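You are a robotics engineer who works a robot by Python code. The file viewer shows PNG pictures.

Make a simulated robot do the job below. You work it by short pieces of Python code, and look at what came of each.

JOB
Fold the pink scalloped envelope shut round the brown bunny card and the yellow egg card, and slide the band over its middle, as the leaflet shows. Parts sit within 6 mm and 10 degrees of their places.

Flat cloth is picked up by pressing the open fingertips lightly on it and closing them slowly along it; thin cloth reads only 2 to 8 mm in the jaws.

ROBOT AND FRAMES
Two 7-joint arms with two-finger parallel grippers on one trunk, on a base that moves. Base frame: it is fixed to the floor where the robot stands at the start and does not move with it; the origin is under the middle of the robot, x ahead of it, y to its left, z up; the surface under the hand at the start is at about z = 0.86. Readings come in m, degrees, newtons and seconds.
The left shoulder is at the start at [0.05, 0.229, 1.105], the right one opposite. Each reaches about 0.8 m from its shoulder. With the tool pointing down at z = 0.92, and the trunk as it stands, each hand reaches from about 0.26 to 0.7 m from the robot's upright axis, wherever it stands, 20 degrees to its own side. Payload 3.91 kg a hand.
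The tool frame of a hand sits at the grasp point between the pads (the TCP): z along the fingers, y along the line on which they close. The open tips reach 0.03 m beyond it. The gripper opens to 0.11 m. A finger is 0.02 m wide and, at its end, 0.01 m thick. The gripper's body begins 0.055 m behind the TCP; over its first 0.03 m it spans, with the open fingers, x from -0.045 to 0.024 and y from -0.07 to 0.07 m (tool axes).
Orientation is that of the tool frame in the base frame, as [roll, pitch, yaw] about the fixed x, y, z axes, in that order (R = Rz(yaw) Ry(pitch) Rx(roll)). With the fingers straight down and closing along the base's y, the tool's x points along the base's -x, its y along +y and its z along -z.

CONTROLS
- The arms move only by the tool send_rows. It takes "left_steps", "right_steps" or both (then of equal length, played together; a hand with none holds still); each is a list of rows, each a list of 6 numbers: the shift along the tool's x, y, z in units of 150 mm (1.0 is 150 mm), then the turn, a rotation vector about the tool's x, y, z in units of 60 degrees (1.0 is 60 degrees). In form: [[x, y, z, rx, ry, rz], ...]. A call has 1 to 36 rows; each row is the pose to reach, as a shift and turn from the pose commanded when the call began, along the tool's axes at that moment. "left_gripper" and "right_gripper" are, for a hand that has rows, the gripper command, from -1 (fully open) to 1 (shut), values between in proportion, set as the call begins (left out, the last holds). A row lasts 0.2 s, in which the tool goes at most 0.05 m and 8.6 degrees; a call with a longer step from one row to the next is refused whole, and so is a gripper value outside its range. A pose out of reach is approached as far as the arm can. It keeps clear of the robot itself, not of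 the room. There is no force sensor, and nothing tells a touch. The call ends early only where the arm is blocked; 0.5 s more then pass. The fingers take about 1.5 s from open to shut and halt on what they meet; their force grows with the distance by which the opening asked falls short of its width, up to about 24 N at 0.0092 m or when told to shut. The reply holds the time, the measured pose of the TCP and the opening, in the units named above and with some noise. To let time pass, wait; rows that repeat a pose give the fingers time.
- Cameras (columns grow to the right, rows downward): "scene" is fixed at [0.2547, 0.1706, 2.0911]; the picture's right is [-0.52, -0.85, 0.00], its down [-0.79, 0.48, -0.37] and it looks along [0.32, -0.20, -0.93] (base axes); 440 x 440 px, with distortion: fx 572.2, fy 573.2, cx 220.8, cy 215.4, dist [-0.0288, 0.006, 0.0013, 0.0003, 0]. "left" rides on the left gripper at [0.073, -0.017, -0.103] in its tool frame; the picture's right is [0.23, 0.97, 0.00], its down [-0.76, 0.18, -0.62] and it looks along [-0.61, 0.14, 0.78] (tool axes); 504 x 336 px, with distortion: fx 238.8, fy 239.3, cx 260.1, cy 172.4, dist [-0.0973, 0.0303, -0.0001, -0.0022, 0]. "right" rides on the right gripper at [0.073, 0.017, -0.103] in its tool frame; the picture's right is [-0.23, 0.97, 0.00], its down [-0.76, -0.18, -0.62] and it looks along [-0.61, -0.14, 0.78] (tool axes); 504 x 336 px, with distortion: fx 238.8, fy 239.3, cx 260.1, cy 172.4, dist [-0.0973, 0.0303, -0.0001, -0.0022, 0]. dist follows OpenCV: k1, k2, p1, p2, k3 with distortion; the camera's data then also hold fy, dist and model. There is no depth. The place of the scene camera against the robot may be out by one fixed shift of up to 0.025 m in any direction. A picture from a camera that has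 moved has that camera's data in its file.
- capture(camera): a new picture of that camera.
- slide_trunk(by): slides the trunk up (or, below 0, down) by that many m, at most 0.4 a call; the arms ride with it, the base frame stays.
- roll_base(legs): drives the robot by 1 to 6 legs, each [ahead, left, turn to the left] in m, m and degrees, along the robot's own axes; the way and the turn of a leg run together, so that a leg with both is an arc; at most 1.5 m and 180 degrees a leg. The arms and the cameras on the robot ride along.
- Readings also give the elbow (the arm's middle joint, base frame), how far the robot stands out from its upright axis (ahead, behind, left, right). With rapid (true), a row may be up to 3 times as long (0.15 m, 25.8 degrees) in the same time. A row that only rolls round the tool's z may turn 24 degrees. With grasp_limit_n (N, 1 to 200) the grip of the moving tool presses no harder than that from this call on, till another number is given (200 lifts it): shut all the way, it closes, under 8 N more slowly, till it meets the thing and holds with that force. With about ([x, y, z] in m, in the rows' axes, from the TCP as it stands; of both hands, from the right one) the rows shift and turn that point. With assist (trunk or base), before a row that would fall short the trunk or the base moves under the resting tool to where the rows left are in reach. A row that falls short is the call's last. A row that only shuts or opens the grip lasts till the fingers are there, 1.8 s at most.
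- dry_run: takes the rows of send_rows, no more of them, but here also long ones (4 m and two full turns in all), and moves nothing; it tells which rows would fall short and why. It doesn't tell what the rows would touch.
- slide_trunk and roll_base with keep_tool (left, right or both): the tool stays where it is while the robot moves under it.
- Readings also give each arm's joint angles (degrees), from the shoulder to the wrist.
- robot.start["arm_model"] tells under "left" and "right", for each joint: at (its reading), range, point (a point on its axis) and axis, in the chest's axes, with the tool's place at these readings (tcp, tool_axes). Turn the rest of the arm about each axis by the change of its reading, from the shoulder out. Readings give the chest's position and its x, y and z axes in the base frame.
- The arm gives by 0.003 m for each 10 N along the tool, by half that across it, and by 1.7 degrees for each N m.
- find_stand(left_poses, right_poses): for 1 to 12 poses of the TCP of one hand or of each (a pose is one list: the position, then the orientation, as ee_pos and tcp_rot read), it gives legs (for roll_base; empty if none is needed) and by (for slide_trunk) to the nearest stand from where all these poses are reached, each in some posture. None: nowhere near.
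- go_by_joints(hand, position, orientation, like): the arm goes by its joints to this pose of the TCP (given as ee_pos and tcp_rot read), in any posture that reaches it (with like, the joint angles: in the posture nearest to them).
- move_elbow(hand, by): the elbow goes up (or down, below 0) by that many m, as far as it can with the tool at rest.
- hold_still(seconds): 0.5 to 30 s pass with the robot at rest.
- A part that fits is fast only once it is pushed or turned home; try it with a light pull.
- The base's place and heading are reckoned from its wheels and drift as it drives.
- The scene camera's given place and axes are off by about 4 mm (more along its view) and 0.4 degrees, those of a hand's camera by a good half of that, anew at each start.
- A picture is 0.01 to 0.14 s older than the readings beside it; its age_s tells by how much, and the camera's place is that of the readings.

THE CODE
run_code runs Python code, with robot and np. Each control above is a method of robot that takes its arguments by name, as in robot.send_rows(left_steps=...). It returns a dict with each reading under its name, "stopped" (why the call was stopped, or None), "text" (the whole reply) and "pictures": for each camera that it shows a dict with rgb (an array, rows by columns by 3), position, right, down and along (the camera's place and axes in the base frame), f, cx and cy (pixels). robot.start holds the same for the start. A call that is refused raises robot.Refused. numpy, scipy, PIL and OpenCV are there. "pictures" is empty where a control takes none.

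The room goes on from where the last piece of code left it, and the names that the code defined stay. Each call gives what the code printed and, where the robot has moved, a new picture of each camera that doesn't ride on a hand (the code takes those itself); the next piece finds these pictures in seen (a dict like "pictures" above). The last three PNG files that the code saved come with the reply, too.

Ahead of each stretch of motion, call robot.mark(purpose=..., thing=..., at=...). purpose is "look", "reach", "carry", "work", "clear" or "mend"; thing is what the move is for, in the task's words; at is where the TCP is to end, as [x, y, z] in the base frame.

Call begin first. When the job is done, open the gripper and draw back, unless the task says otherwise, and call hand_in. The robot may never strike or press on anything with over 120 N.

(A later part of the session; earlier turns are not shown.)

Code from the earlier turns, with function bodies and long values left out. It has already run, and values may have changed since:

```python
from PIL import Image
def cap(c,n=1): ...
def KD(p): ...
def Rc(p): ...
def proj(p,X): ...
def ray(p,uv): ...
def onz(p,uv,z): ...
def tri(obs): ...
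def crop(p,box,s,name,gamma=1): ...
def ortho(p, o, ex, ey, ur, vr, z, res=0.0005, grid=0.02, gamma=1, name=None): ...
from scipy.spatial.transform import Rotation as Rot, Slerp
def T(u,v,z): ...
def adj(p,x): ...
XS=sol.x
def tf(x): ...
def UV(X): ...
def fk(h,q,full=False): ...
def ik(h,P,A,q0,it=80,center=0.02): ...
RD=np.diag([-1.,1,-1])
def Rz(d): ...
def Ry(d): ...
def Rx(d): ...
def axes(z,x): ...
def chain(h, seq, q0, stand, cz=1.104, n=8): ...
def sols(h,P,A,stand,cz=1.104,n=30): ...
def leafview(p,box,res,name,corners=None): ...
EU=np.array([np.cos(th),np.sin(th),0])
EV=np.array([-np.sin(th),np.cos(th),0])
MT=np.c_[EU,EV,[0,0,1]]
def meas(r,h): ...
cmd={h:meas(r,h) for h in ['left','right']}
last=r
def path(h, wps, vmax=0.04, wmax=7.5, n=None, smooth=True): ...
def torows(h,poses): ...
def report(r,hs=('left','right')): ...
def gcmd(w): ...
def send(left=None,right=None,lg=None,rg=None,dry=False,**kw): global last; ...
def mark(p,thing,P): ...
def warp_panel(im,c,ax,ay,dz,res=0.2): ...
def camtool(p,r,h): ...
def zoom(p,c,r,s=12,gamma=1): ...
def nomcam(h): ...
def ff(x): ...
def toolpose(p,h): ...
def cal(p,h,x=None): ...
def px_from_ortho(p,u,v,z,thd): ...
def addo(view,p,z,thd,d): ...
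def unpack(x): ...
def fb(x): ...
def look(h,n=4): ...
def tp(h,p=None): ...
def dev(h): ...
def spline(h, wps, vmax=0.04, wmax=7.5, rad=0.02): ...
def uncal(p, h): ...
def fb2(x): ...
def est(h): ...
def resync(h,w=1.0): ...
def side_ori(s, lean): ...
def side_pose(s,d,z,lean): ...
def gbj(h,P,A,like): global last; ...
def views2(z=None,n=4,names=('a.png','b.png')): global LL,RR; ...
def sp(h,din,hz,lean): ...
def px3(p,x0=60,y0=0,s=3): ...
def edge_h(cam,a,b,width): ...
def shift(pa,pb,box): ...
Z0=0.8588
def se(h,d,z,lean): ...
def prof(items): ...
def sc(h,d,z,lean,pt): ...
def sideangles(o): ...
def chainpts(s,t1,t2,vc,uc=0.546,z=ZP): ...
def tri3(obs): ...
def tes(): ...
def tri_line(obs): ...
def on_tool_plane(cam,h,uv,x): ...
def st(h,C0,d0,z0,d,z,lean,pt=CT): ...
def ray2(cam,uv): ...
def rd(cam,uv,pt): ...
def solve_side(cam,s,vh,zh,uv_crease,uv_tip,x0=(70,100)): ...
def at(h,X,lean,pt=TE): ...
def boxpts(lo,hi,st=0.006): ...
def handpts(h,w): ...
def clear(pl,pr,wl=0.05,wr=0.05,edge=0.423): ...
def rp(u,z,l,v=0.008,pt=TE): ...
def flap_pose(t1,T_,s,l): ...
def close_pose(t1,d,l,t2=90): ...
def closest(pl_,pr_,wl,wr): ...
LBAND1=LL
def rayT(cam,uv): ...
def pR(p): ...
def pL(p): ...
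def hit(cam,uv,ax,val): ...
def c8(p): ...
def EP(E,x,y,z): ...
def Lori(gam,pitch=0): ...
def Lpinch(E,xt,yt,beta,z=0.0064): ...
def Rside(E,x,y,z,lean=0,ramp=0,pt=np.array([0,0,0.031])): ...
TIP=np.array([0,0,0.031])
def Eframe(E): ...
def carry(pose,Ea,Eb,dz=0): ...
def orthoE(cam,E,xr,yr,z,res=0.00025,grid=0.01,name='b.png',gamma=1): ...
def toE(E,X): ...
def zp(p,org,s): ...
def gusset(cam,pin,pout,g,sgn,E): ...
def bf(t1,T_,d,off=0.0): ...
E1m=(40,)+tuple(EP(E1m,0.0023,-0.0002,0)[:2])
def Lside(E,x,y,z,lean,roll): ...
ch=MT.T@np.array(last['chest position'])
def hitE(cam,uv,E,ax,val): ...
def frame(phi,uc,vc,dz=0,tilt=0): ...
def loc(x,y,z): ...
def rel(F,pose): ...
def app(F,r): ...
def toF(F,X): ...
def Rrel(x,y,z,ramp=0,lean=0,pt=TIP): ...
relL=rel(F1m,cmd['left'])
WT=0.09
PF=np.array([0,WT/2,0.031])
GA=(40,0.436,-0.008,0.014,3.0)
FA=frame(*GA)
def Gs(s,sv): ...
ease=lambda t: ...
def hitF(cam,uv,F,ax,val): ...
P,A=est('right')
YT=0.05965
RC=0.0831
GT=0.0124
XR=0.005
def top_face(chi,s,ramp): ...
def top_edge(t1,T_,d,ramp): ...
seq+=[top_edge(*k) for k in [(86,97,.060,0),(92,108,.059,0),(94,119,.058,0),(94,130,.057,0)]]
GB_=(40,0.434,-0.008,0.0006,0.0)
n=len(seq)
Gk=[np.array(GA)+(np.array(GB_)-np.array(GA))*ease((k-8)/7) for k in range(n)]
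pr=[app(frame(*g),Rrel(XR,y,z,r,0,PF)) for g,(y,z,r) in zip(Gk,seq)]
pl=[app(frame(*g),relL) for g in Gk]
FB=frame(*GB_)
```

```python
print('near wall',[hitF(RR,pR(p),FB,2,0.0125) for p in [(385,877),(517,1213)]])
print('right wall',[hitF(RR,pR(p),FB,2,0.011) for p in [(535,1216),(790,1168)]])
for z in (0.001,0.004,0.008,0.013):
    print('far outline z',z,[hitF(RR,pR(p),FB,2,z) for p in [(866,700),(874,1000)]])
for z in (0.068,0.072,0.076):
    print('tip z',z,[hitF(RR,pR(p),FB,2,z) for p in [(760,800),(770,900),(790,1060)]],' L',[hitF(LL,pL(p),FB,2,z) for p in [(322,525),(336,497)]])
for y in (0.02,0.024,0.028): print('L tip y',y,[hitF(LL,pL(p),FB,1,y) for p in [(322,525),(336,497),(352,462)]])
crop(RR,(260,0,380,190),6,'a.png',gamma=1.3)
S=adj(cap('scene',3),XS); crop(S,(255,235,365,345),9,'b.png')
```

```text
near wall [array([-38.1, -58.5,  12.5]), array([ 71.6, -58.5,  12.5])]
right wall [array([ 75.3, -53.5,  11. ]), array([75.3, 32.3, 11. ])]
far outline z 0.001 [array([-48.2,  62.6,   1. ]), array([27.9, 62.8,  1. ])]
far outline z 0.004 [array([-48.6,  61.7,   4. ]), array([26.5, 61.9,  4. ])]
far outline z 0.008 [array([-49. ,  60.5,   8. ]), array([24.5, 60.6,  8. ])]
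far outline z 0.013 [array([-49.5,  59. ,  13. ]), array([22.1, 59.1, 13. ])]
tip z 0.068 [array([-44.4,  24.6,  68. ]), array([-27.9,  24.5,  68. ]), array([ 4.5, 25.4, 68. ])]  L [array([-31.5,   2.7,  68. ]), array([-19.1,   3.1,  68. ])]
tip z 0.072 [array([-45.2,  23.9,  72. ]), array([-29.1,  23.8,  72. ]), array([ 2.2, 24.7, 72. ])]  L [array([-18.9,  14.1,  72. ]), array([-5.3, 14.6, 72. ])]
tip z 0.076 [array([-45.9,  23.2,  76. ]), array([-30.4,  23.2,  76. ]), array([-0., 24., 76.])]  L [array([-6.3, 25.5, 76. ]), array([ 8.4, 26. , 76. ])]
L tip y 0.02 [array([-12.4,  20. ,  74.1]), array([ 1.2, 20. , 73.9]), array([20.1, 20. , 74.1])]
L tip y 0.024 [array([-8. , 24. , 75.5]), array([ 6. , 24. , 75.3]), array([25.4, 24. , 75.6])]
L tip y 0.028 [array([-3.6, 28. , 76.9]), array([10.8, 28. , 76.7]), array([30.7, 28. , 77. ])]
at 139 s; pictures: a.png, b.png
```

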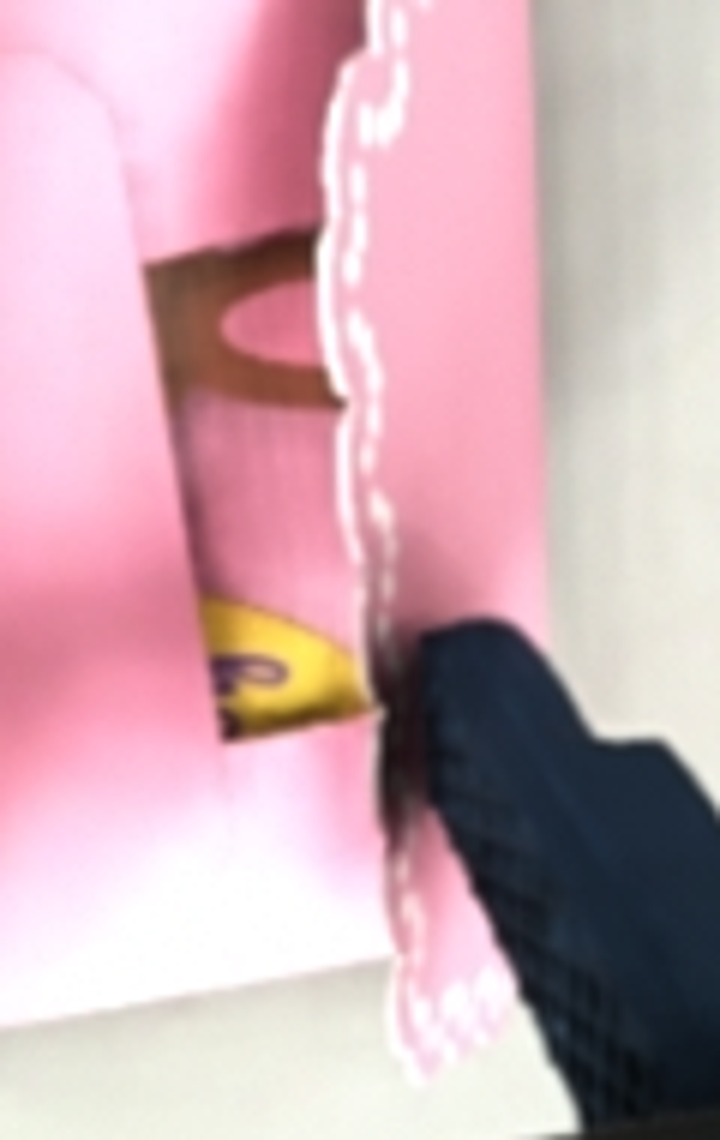

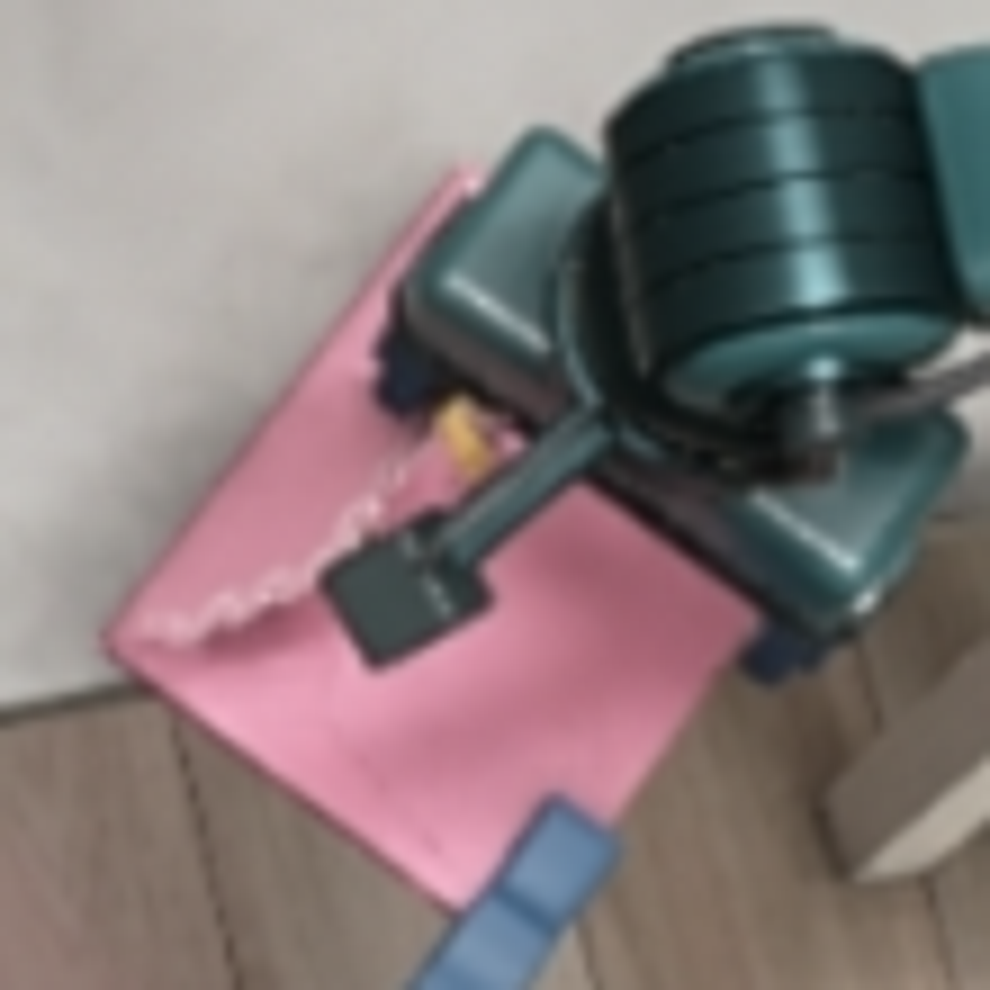

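```python
y0,z0,_=top_edge(94,119,.058,0); ya,za,_=top_edge(100,119,.058,0)
def tseq(t1,T_):
    y,z,_=top_edge(t1,T_,.058,0); return y-ya+y0, z-za+z0
ks=[(100,129),(99,139),(98,149)]
pr=[app(FB,Rrel(XR,*tseq(*k),0,0,PF)) for k in ks]
mark('work','scalloped top flap of the envelope',pr[-1][0])
send(right=pr)
views2(n=2)
tes(); print(last['left_grip_width'])
```

```text
right uvz [411.1 -34.1 932.8] d [ 0.8  0.4 -0.9] drot [ 0.05 -0.22  0.  ] w 0.0904 q [ 114.   21. -111.  114.  -74.   71.  -43.]
t 140.1 stopped None chest [0.0503, -0.0138, 1.1043]
left TE [375.6  -6.3 866.5]
right TE [415.4 -41.7 901.6]
0.0113
at 140 s; pictures: scene, a.png
```

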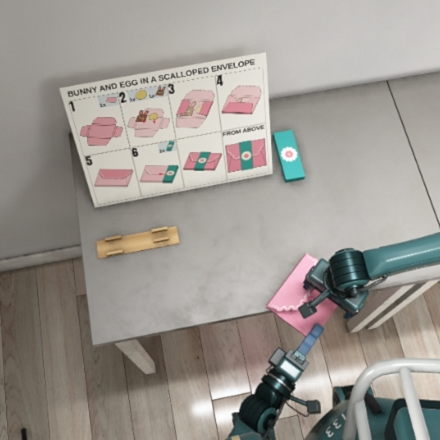

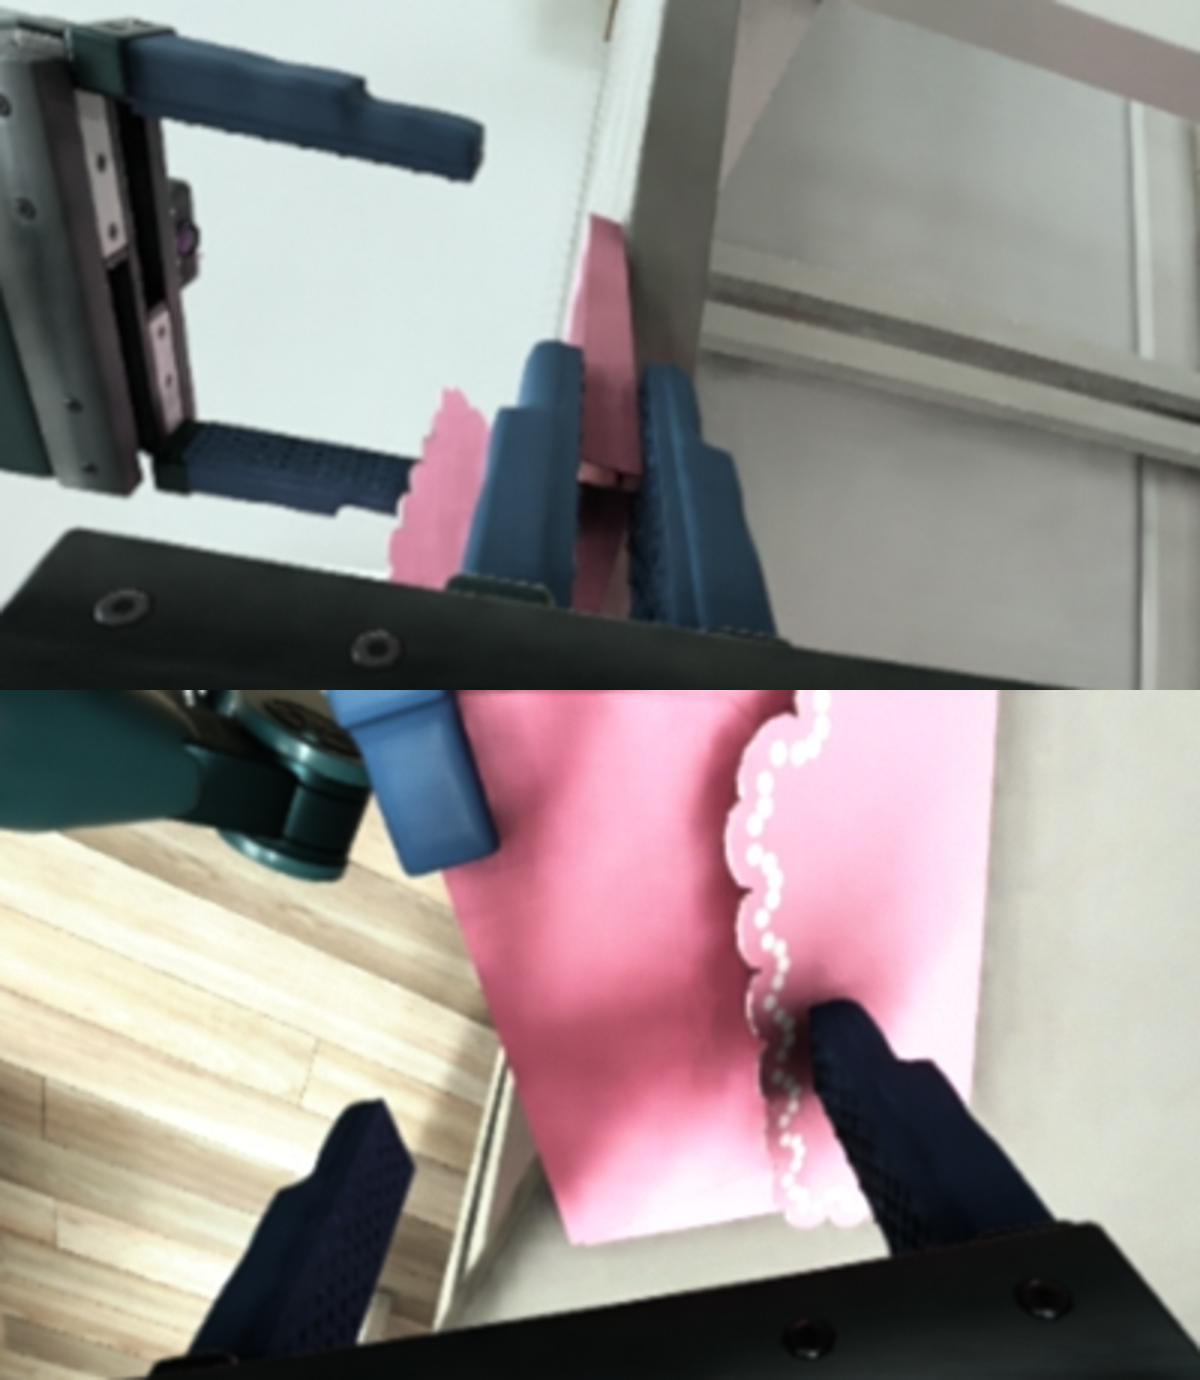

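```python
print('near wall',[hitF(RR,pR(p),FB,2,0.0125) for p in [(444,873),(572,1243)]])
for z in (0.0125,0.0135):
    print('far outline z',z,[hitF(RR,pR(p),FB,2,z) for p in [(998,700),(973,1090)]])
for z in (0.047,0.051):
    print('tip z',z,[hitF(RR,pR(p),FB,2,z) for p in [(727,845),(737,930),(748,1005)]])
```

```text
near wall [array([-40.5, -59.8,  12.5]), array([ 69.8, -59.9,  12.5])]
far outline z 0.0125 [array([-47.9,  57.7,  12.5]), array([42.2, 58.5, 12.5])]
far outline z 0.0135 [array([-48. ,  57.2,  13.5]), array([41.5, 58. , 13.5])]
tip z 0.047 [array([-40.1,  -2.8,  47. ]), array([-25.3,  -3. ,  47. ]), array([-10.5,  -2.7,  47. ])]
tip z 0.051 [array([-41. ,  -3.3,  51. ]), array([-26.7,  -3.5,  51. ]), array([-12.4,  -3.2,  51. ])]
at 140 s; pictures: none, as the robot has not moved
```

```python
ks=[(96,159),(93,168),(90,175),(88,180)]
for k in ks: print(np.round(np.array(tseq(*k))*1000,1),end=' ')
pr=[app(FB,Rrel(XR,*tseq(*k),0,0,PF)) for k in ks]
clear([cmd['left']],pr,0.012,WT)
mark('work','scalloped top flap of the envelope',pr[-1][0])
send(right=pr)
views2(n=3)
tes(); print(last['left_grip_width'])
P,A=est('right'); print('pad tip',toF(FB,P+A@PF))
```

```text
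[ 5.7 34.3] [ 3.7 25.7] [ 3.2 18.7] [ 3.4 13.7] hands,tableL,tableR,leaflet [(41, 999, 35, 261), (41, 999, 26, 260), (41, 999, 19, 257), (41, 999, 14, 254)]
right uvz [406.  -38.7 904. ] d [ 0.7 -0.1 -0.1] drot [-0.01 -0.14  0.  ] w 0.0904 q [ 112.   20. -114.  116.  -78.   67.  -41.]
t 141.3 stopped None chest [0.0484, -0.0132, 1.1026]
left TE [375.7  -6.2 866.6]
right TE [411.9 -46.9 872.2]
0.0113
pad tip [ 5.6  3.4 13.2]
at 141 s; pictures: scene, a.png
```

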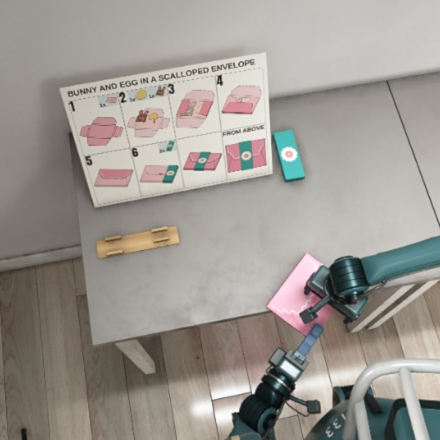

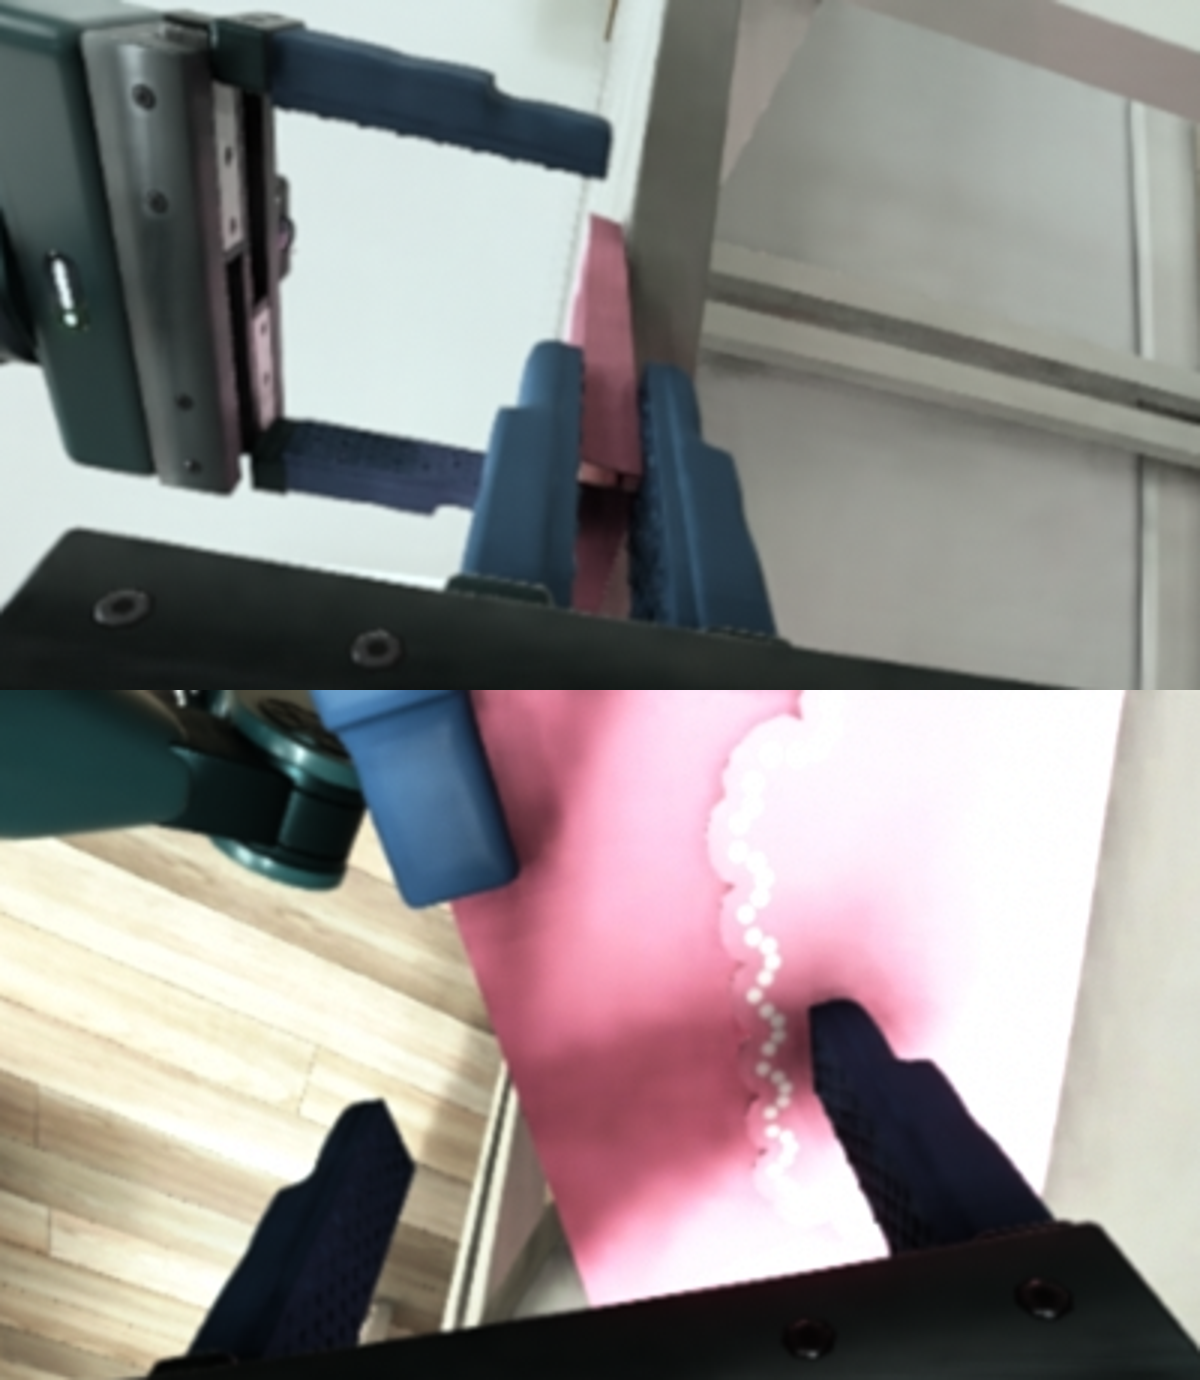

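```python
print('near wall',[hitF(RR,pR(p),FB,2,0.0122) for p in [(452,905),(592,1303)]])
print('far outline',[hitF(RR,pR(p),FB,2,0.0132) for p in [(1121,700),(1045,1195)]])
print('tip',[hitF(RR,pR(p),FB,2,0.013) for p in [(708,840),(720,925),(733,995)]])
def orthoF(cam,F,xr,yr,z,res=0.00025,grid=0.01,name='b.png',gamma=1):
    o=MT@F[0]; R_=MT@F[1]
    return ortho(cam,o[:2],R_[:,0],R_[:,1],yr,(-xr[1],-xr[0]),F[0][2]+z,res=res,grid=grid,gamma=gamma,name=name)
im=orthoF(RR,FB,(-0.09,0.09),(-0.08,0.08),0.013,res=0.0002,gamma=1.5,name='a.png')
S=adj(cap('scene',4),XS)
im=orthoF(S,FB,(-0.12,0.12),(-0.10,0.10),0.0,res=0.00025,grid=0.02,name='b.png')
print('edge L',[np.round(hit(LL,pL(p),2,Z0)*1000,1) for p in [(662,5),(630,200)]], 'edge R',np.round(hit(RR,pR((553,1205)),2,Z0)*1000,1))
```

```text
near wall [array([-38.3, -59.1,  12.2]), array([ 69.1, -58.7,  12.2])]
far outline [array([-46.4,  57.8,  13.2]), array([57.8, 59.4, 13.2])]
tip [array([-38.9, -11.6,  13. ]), array([-23.7, -11.6,  13. ]), array([ -9.5, -11. ,  13. ])]
edge L [array([ 435.2, -196.1,  858.8]), array([ 442.1, -114.7,  858.8])] edge R [413.5 -82.  858.8]
at 141 s; pictures: a.png, b.png
```

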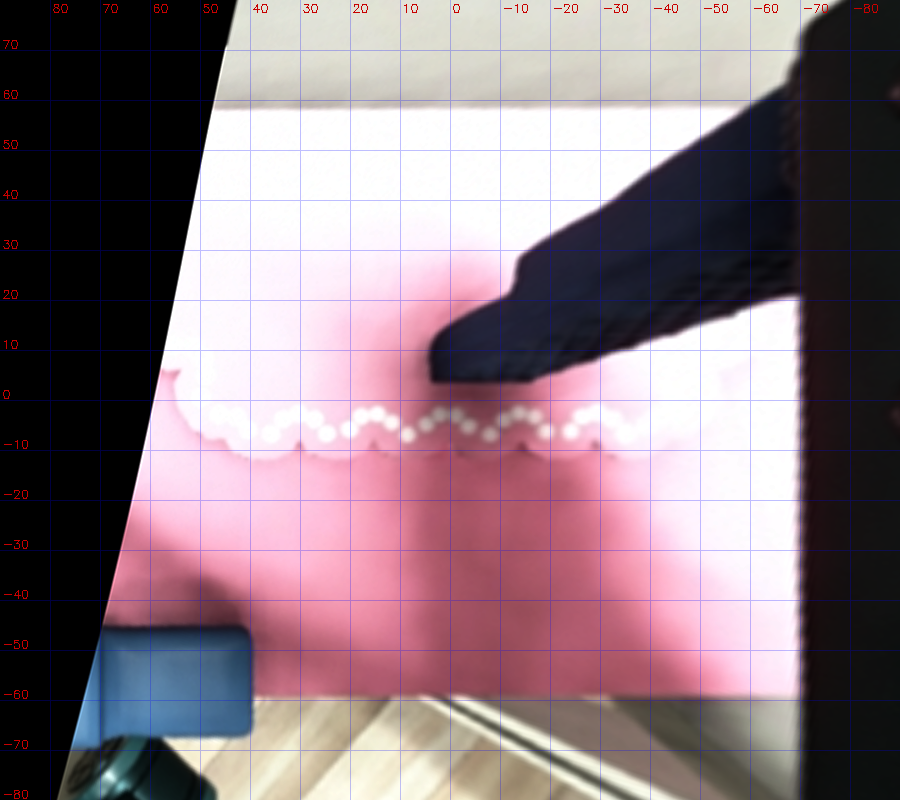

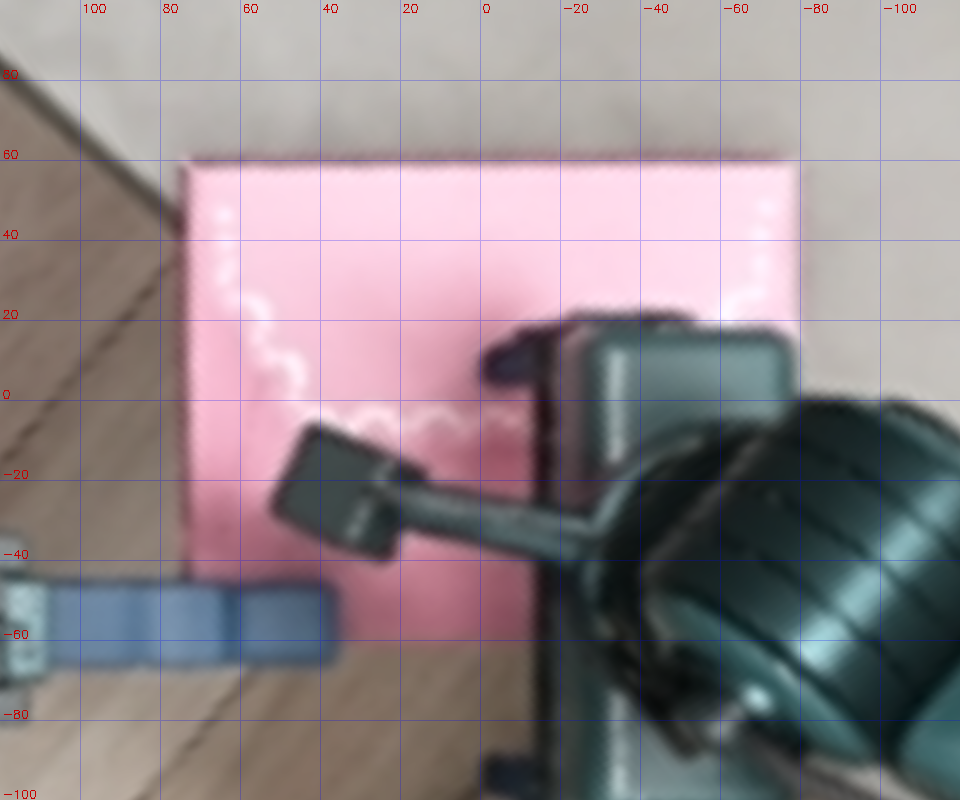

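```python
P,A=cmd['left']; Pe,Ae=est('left'); print('now',toF(FB,P+A@TIP),toF(FB,Pe+Ae@TIP))
cur=toF(FB,P+A@TIP)/1000
d=FB[1]@loc(-0.034-cur[0],-0.0025-cur[1],-0.0008)
g2=(P+d,A)
pl=[(P,A)]+path('left',[g2],vmax=0.016)
clear(pl,[cmd['right']],0.026,WT)
r=send(left=pl,dry=True)
mark('reach','pink scalloped envelope',g2[0])
send(left=pl,lg=0.026)
views2(n=2)
Pe,Ae=est('left'); print(toF(FB,Pe+Ae@TIP))
```

```text
now [-40.  -54.    6.8] [-39.1 -54.    7.1]
hands,tableL,tableR,leaflet [(41, 999, 14, 254), (47, 999, 14, 254), (38, 999, 14, 254), (31, 999, 14, 254), (29, 999, 14, 254)]
5 rows: every row is in reach
left uvz [390.1  38.7 866.2] d [-0.2 -1.5  0.8] drot [-0.09 -0.21 -0.  ] w 0.0255 q [ -14.   33.  -33.  130. -131.    9. -121.]
t 143.1 stopped None chest [0.0483, -0.0131, 1.1026]
[-32.8  -3.5   7.2]
at 143 s; pictures: scene, a.png
```

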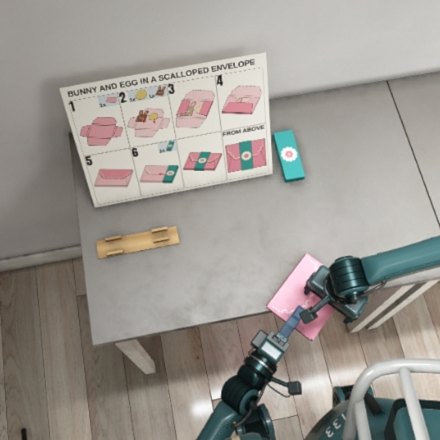

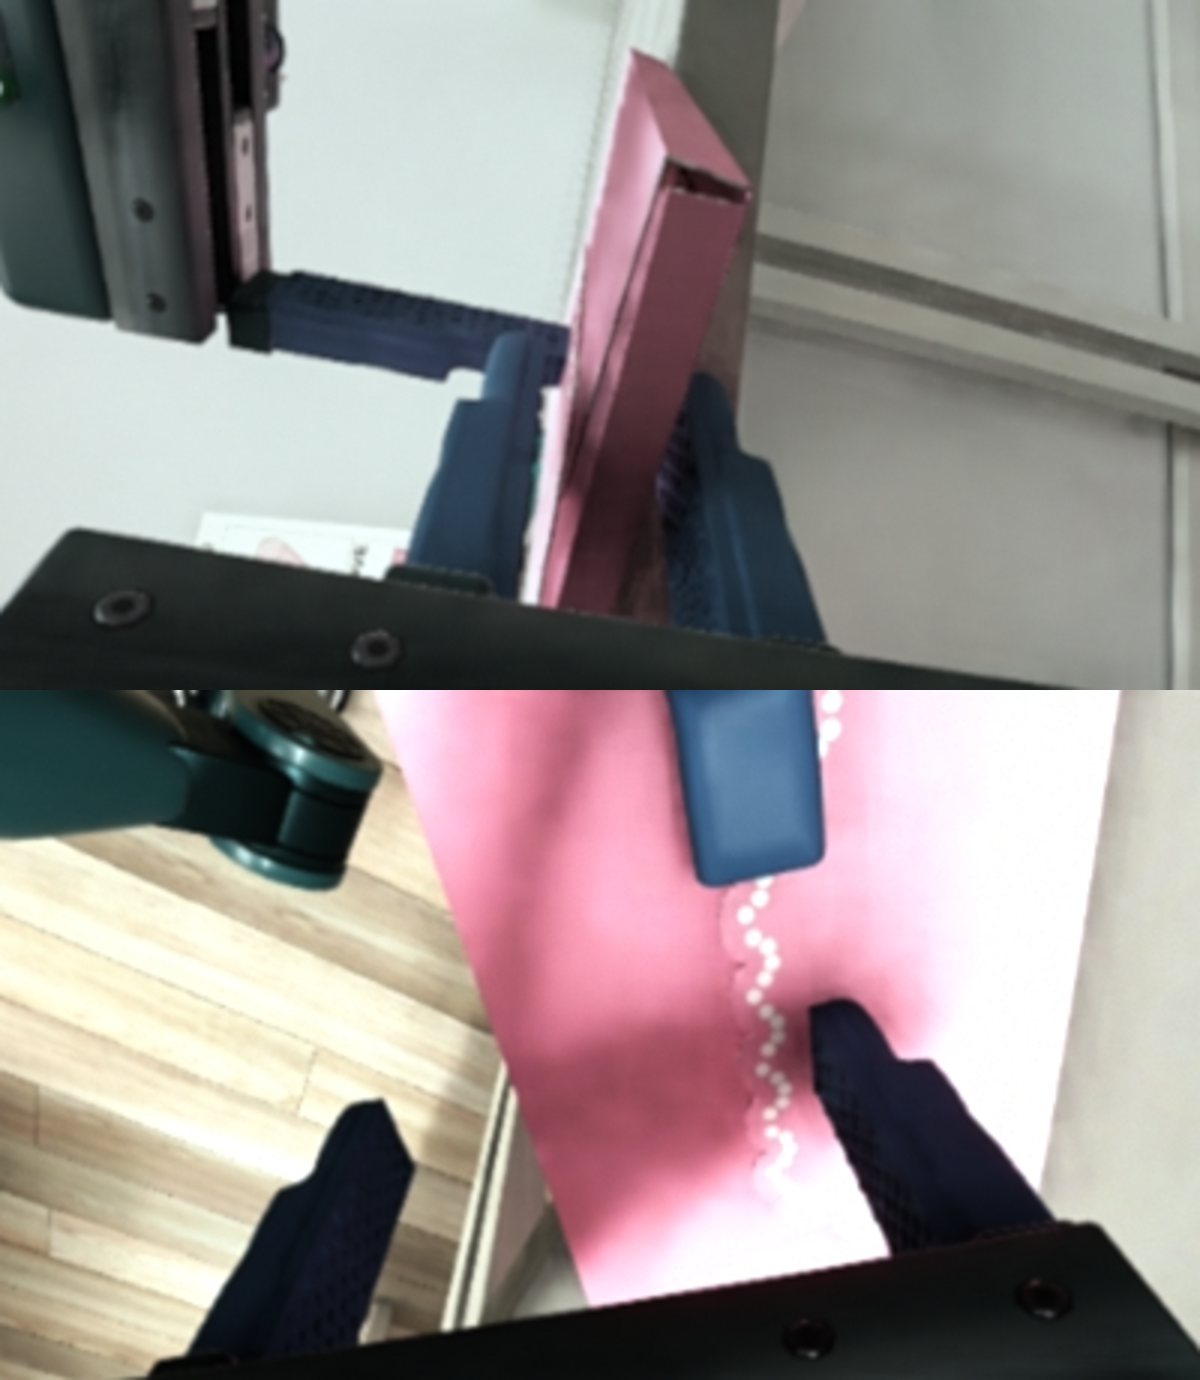

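```python
mark('reach','pink scalloped envelope',cmd['left'][0])
send(left=[cmd['left']],lg=0.0080)
views2(n=3)
print(last['left_grip_width'])
Pe,Ae=est('left'); print(toF(FB,Pe+Ae@TIP))
print('near wall',[hitF(RR,pR(p),FB,2,0.0122) for p in [(452,905),(592,1303)]])
```

```text
left uvz [390.1  38.7 866.1] d [-0.2 -1.5  0.7] drot [ 0.05 -0.22 -0.  ] w 0.0101 q [ -14.   33.  -33.  130. -131.    9. -121.]
t 144.6 stopped None chest [0.0484, -0.0131, 1.1026]
0.0101
[-32.8  -3.5   7. ]
near wall [array([-38.3, -58.9,  12.2]), array([ 69.2, -58.5,  12.2])]
at 145 s; pictures: scene, a.png
```

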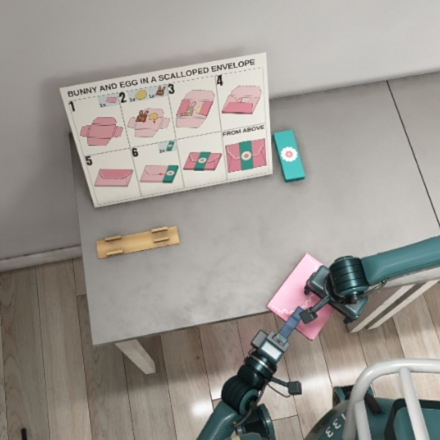

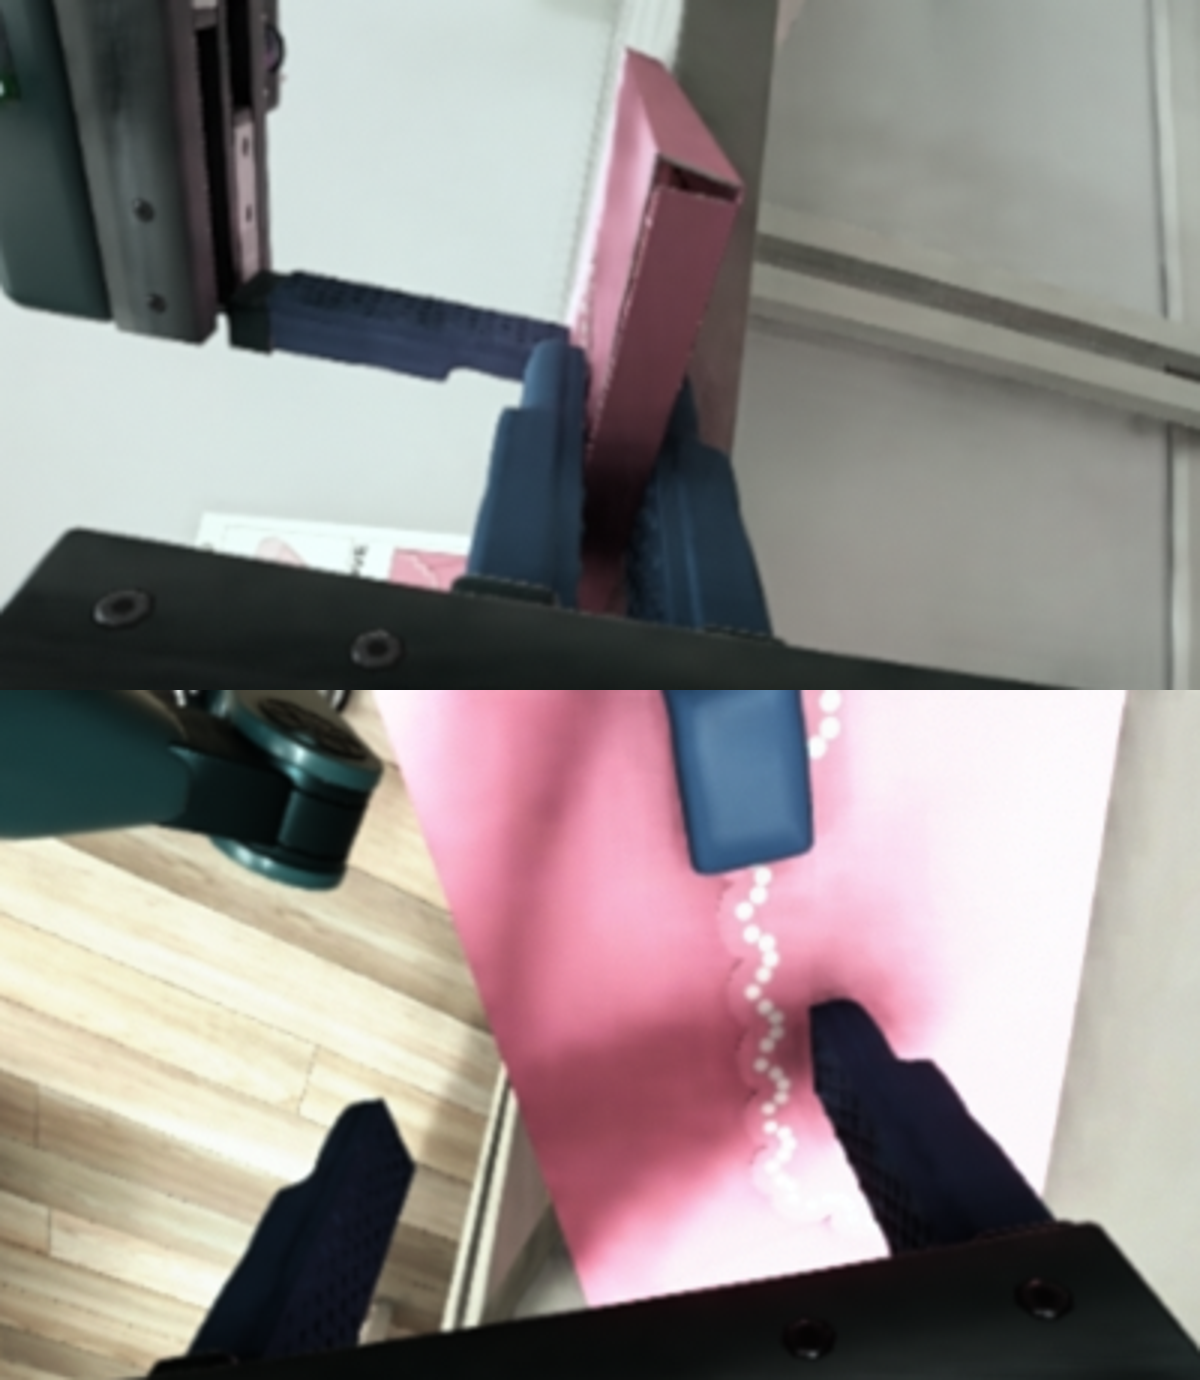

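```python
def Rband(u,v,z,yaw,tilt=32):
    A=Rz(yaw)@Ry(-tilt)@RD; return np.array([u,v,Z0+z])-A@TIP, A
print('leaflet corner',np.round(hit(LBAND1,c8((690,770)),2,Z0+0.002)*1000,1))
gb=Rband(0.7225,-0.0505,0.0085,-0.7)
hb=(gb[0]-gb[1][:,2]*0.035,gb[1])
P,A=cmd['right']
pr=spline('right',[(P+[0,0,0.018],A,0.012),(P+[0.02,-0.005,0.04],A@Rz(8)),(hb[0]+[-0.03,0,0.02],Rz(8)@hb[1]),hb+(0.02,)],vmax=0.035,wmax=8.2,rad=0.015)
print(len(pr)); clear([cmd['left']],pr+[gb],0.01,0.06)
r=send(right=pr+[gb],dry=True)
qr=last['right_joint angles']
chain('right',[(str(i),)+p for i,p in enumerate(pr+[gb])][1::3],qr,(ch[0],ch[1]),ch[2],n=3)
```

```text
leaflet corner [737.3  -5.1 860.8]
14
hands,tableL,tableR,leaflet [(29, 999, 26, 270), (41, 999, 40, 270), (63, 999, 54, 270), (79, 999, 52, 251), (96, 999, 51, 232), (115, 999, 50, 212), (119, 999, 49, 189), (125, 999, 49, 169), (124, 999, 49, 150), (125, 999, 50, 132), (131, 999, 51, 121), (141, 999, 51, 83), (147, 999, 43, 83), (153, 999, 33, 61), (154, 999, 3, 30)]
15 rows: every row is in reach
right 1 [ 106.   24. -103.  114.  -80.   78.  -39.] err 0.000 0.0 elbow [ 0.38 -0.33  1.18]
right 4 [ 106.   22. -102.  105.  -86.   81.  -56.] err 0.000 0.0 elbow [ 0.38 -0.33  1.18]
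right 7 [ 103.   21. -103.   96.  -97.   78.  -82.] err 0.000 0.0 elbow [ 0.39 -0.32  1.17]
right 10 [ 100.   20. -102.   86. -107.   69. -108.] err 0.000 0.0 elbow [ 0.39 -0.31  1.15]
right 13 [  95.   14. -102.   72. -111.   65. -115.] err 0.000 0.0 elbow [ 0.4  -0.28  1.13]
at 145 s; pictures: scene
```

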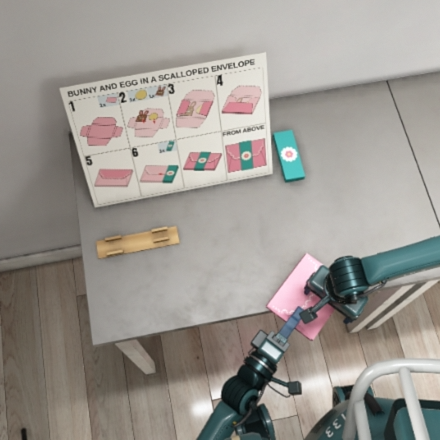

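```python
def steps(h,pp):
    q=[cmd[h]]+list(pp)
    return round(max(np.linalg.norm(a[0]-b[0]) for a,b in zip(q,q[1:])),4), round(max(np.degrees(Rot.from_matrix(a[1].T@b[1]).magnitude()) for a,b in zip(q,q[1:])),2)
TB=22
gb=Rband(0.7195,-0.0505,0.0072,-0.7,TB)
hb=(gb[0]-gb[1][:,2]*0.032,gb[1])
P,A=cmd['right']
for wm in (7.5,7.0,6.5,6.0):
    pr=spline('right',[(P+[0,0,0.018],A,0.012),(P+[0.02,-0.005,0.04],A@Rz(8)),(hb[0]+[-0.025,0,0.018],Rz(8)@hb[1]),hb+(0.02,)],vmax=0.035,wmax=wm,rad=0.015)
    print(len(pr),steps('right',pr))
    if steps('right',pr)[1]<8.5: break
clear([cmd['left']],pr+[gb],0.01,0.06)
r=send(right=pr+[gb],dry=True)
mark('reach','band',gb[0])
send(right=pr,rg=0.060)
views2(n=4)
tes(); print(last['left_grip_width'])
```

```text
14 (np.float64(0.0255), np.float64(7.11))
hands,tableL,tableR,leaflet [(29, 999, 26, 270), (41, 999, 41, 270), (63, 999, 54, 270), (78, 999, 53, 251), (96, 999, 51, 230), (116, 999, 51, 210), (130, 999, 50, 188), (139, 999, 50, 168), (142, 999, 50, 149), (147, 999, 50, 130), (154, 999, 50, 114), (166, 999, 50, 96), (173, 999, 44, 76), (179, 999, 33, 54), (176, 999, 3, 28)]
15 rows: every row is in reach
right uvz [696.1 -48.9 924.3] d [ 0.2  1.3 -0.1] drot [-0.19 -0.3  -0.18] w 0.0595 q [ 100.    8. -112.   58.  -88.   64. -127.]
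t 147.7 stopped None chest [0.0492, -0.0133, 1.1055]
left TE [418.1  21.1 866.6]
right TE [716.1 -50.7 899.7]
0.0101
at 148 s; pictures: scene, a.png
```

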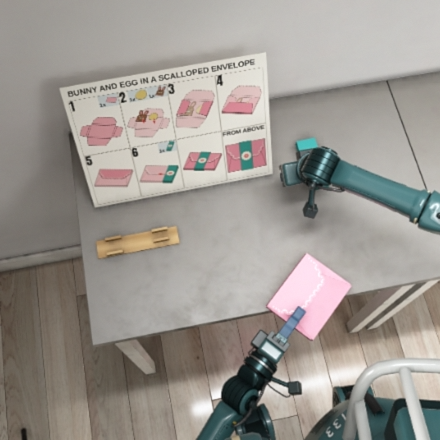

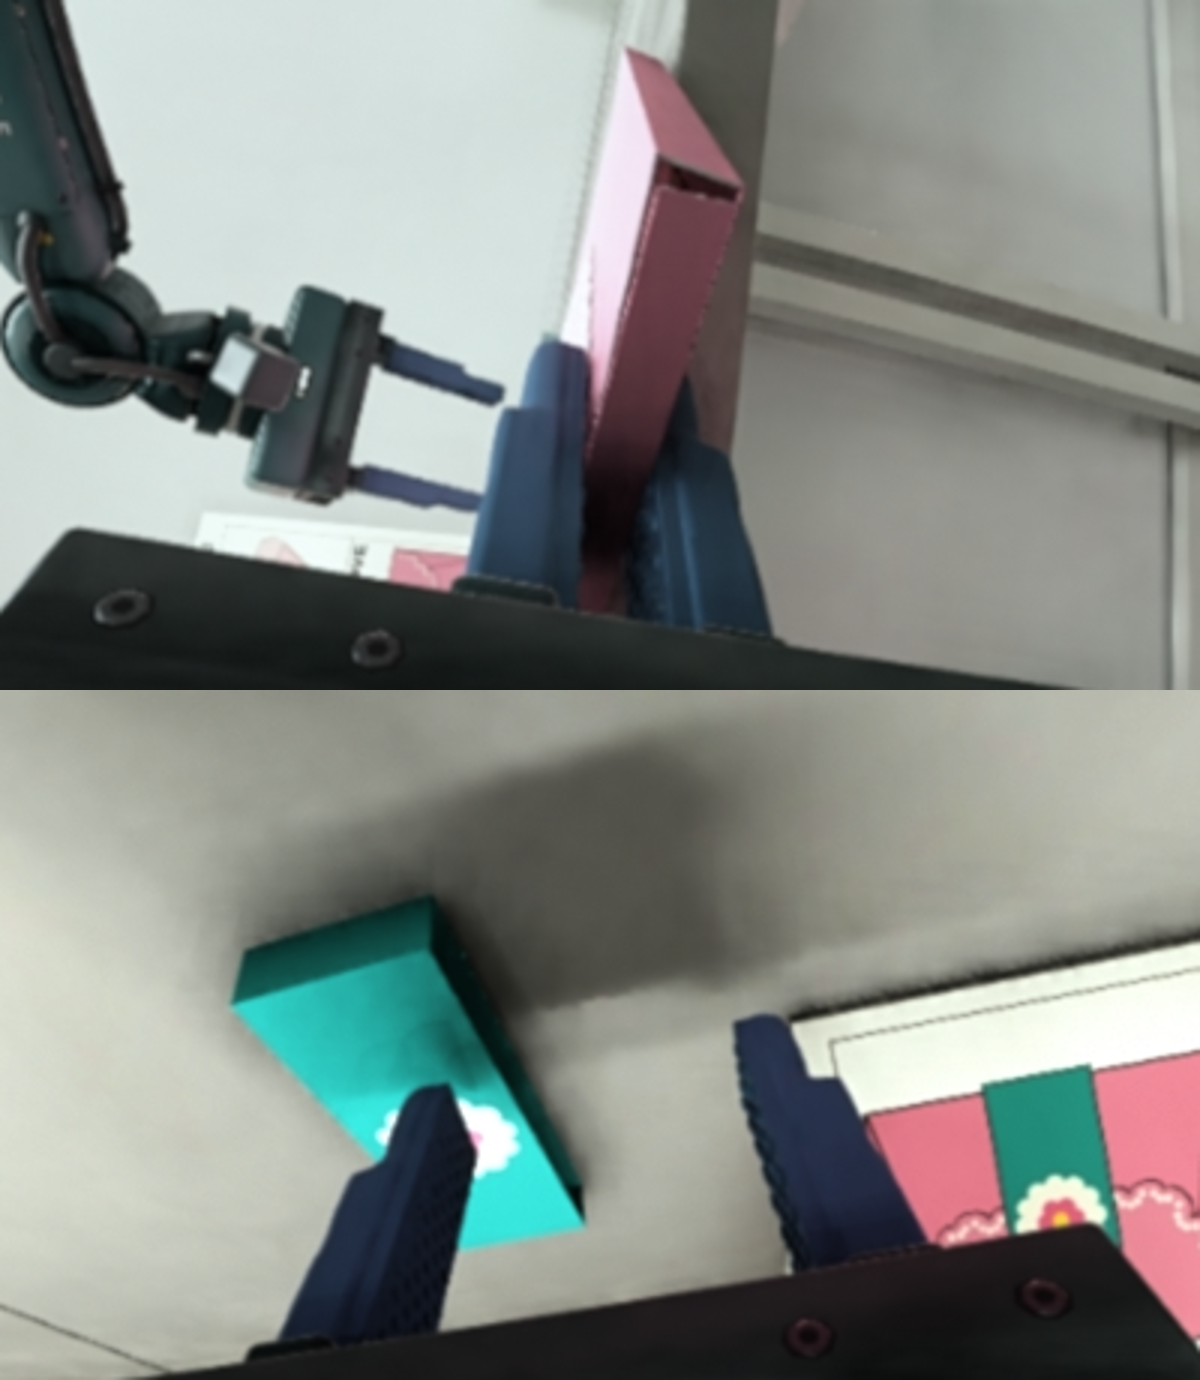

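```python
print('top',[np.round(hit(RR,pR(p),2,Z0+0.0167)*1000,1) for p in [(232,1003),(431,947),(586,1226)]])
print('bottom',[np.round(hit(RR,pR(p),2,Z0)*1000,1) for p in [(244,952),(431,895),(581,1187)]])
print('leaflet corner',np.round(hit(RR,pR((790,1022)),2,Z0+0.002)*1000,1))
S2=adj(cap('scene',4),XS)
a=np.array(Image.fromarray(S['rgb'][110:220,250:360]).resize((660,660),Image.BICUBIC)); b=np.array(Image.fromarray(S2['rgb'][110:220,250:360]).resize((660,660),Image.BICUBIC))
Image.fromarray(np.hstack([a,b])).save('b.png')
im=ortho(S,[0,0],EU,EV,(0.69,0.86),(-0.12,0.02),Z0+0.017,res=0.00025,grid=0.01,name='a.png')
print(last['text'])
```

```text
top [array([ 676.4, -122.2,  875.5]), array([676.3, -76.1, 875.5]), array([802.8, -75.9, 875.5])]
bottom [array([ 676.8, -122.9,  858.8]), array([676.2, -76.8, 858.8]), array([803.9, -76.8, 858.8])]
leaflet corner [738.3  -1.8 860.8]
t: 147.7
left_ee_pos: [0.3811, -0.0924, 0.866]
left_tcp_rot: [-89.9, 0.2, -159.3]
left_grip_width: 0.0101
left_joint angles: [-13.8, 33.5, -33.6, 129.7, -130.7, 8.8, -120.7]
left_elbow: [0.1785, 0.3535, 0.8458]
right_ee_pos: [0.6408, -0.2762, 0.9243]
right_tcp_rot: [-179.8, 22.3, 159.9]
right_grip_width: 0.0595
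right_joint angles: [100.5, 8.0, -112.3, 58.4, -88.0, 64.0, -126.8]
right_elbow: [0.3032, -0.3691, 1.1545]
right joints allow a turn about the tool's z of: [300.0, -40.0]
trunk travel left (down, up): [-0.325, 0.178]
robot x, y, heading: [0.0455, -0.0104, -19.4]
stands out: [0.667, 0.295, 0.462, 0.327]
chest position: [0.0492, -0.0133, 1.1055]
chest axes: [[0.9449, -0.3273, -0.0001], [0.3273, 0.9449, -0.0001], [0.0001, 0.0001, 1.0]]
at 148 s; pictures: b.png, a.png
```

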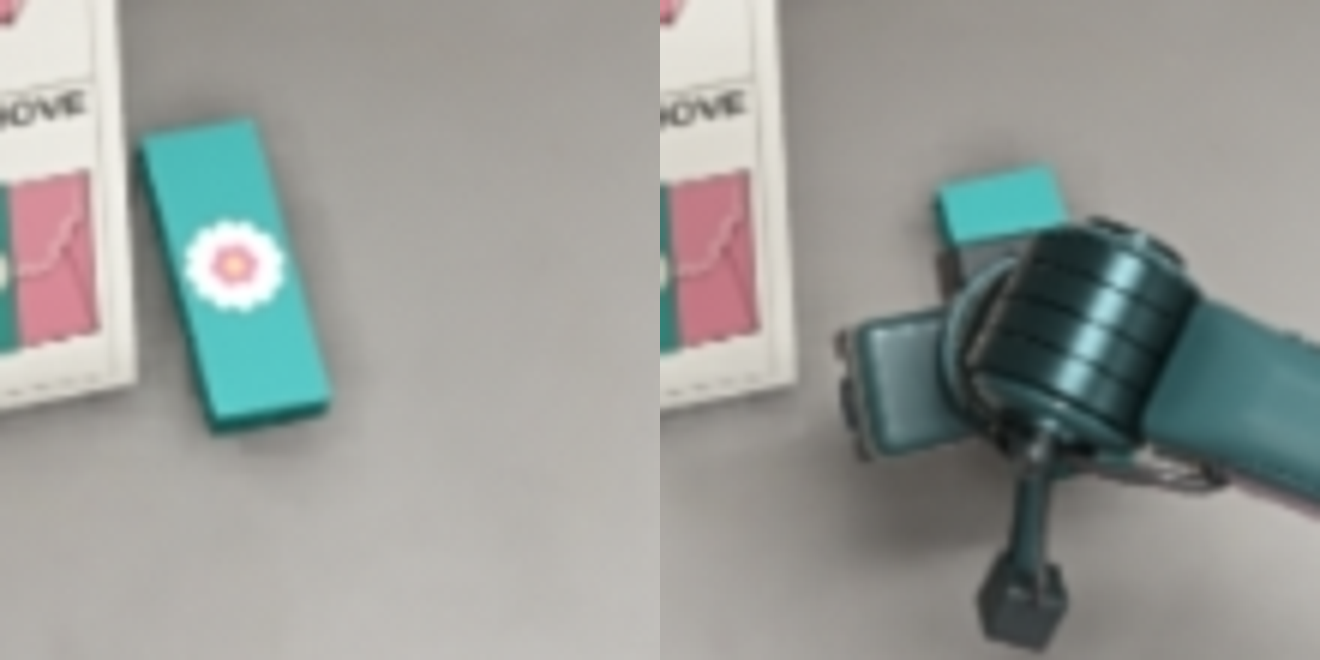

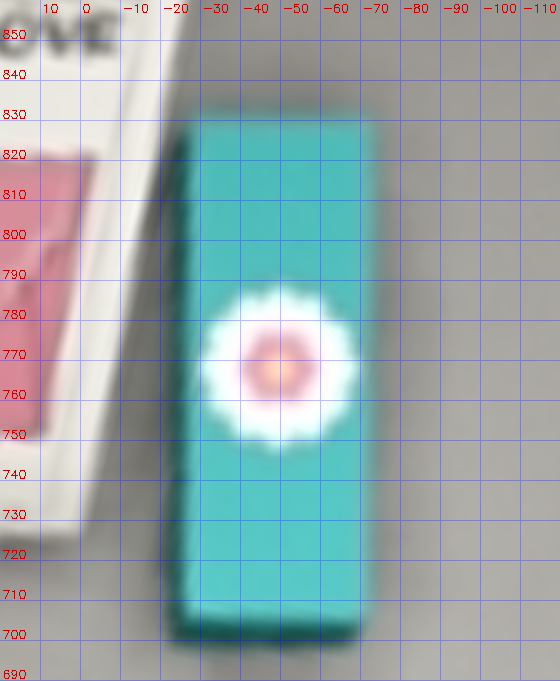

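```python
relL2=rel(FB,cmd['left'])
for phi,uc,vc in [(40,0.434,-0.008),(40,0.434,0.03),(40,0.434,0.06),(45,0.437,0.03),(45,0.437,0.07),(35,0.431,0.02)]:
    s_,c_=np.sin(np.radians(phi)),np.cos(np.radians(phi))
    print(phi,uc,vc,end=' ')
    r=send(left=[app(frame(phi,uc-0.122*s_,vc+0.122*c_,0.003,0),relL2)],dry=True)
gb=Rband(0.7265,-0.0994,0.0072,0.1,TB)
hb=(gb[0]-gb[1][:,2]*0.022,gb[1])
P,A=cmd['right']
pr=spline('right',[(P+[0.006,-0.03,0.0],A),hb+(0.012,)],vmax=0.02,rad=0.01)
clear([cmd['left']],pr,0.01,0.06)
mark('reach','band',gb[0])
send(right=pr)
views2(n=3)
```

```text
40 0.434 -0.008 1 rows: every row is in reach
40 0.434 0.03 1 rows: every row is in reach
40 0.434 0.06 1 rows: every row is in reach
45 0.437 0.03 1 rows: every row is in reach
45 0.437 0.07 1 rows: every row is in reach
35 0.431 0.02 1 rows: every row is in reach
hands,tableL,tableR,leaflet [(185, 999, 33, 79), (192, 999, 32, 270), (195, 999, 28, 270), (199, 999, 24, 270)]
right uvz [ 706.8 -100.7  915.9] d [ 0.2 -1.3  0.8] drot [-0.  -0.3 -0.2] w 0.0595 q [ 100.   14. -112.   60.  -88.   62. -132.]
t 149.3 stopped None chest [0.0491, -0.0134, 1.1055]
at 149 s; pictures: scene, a.png
```

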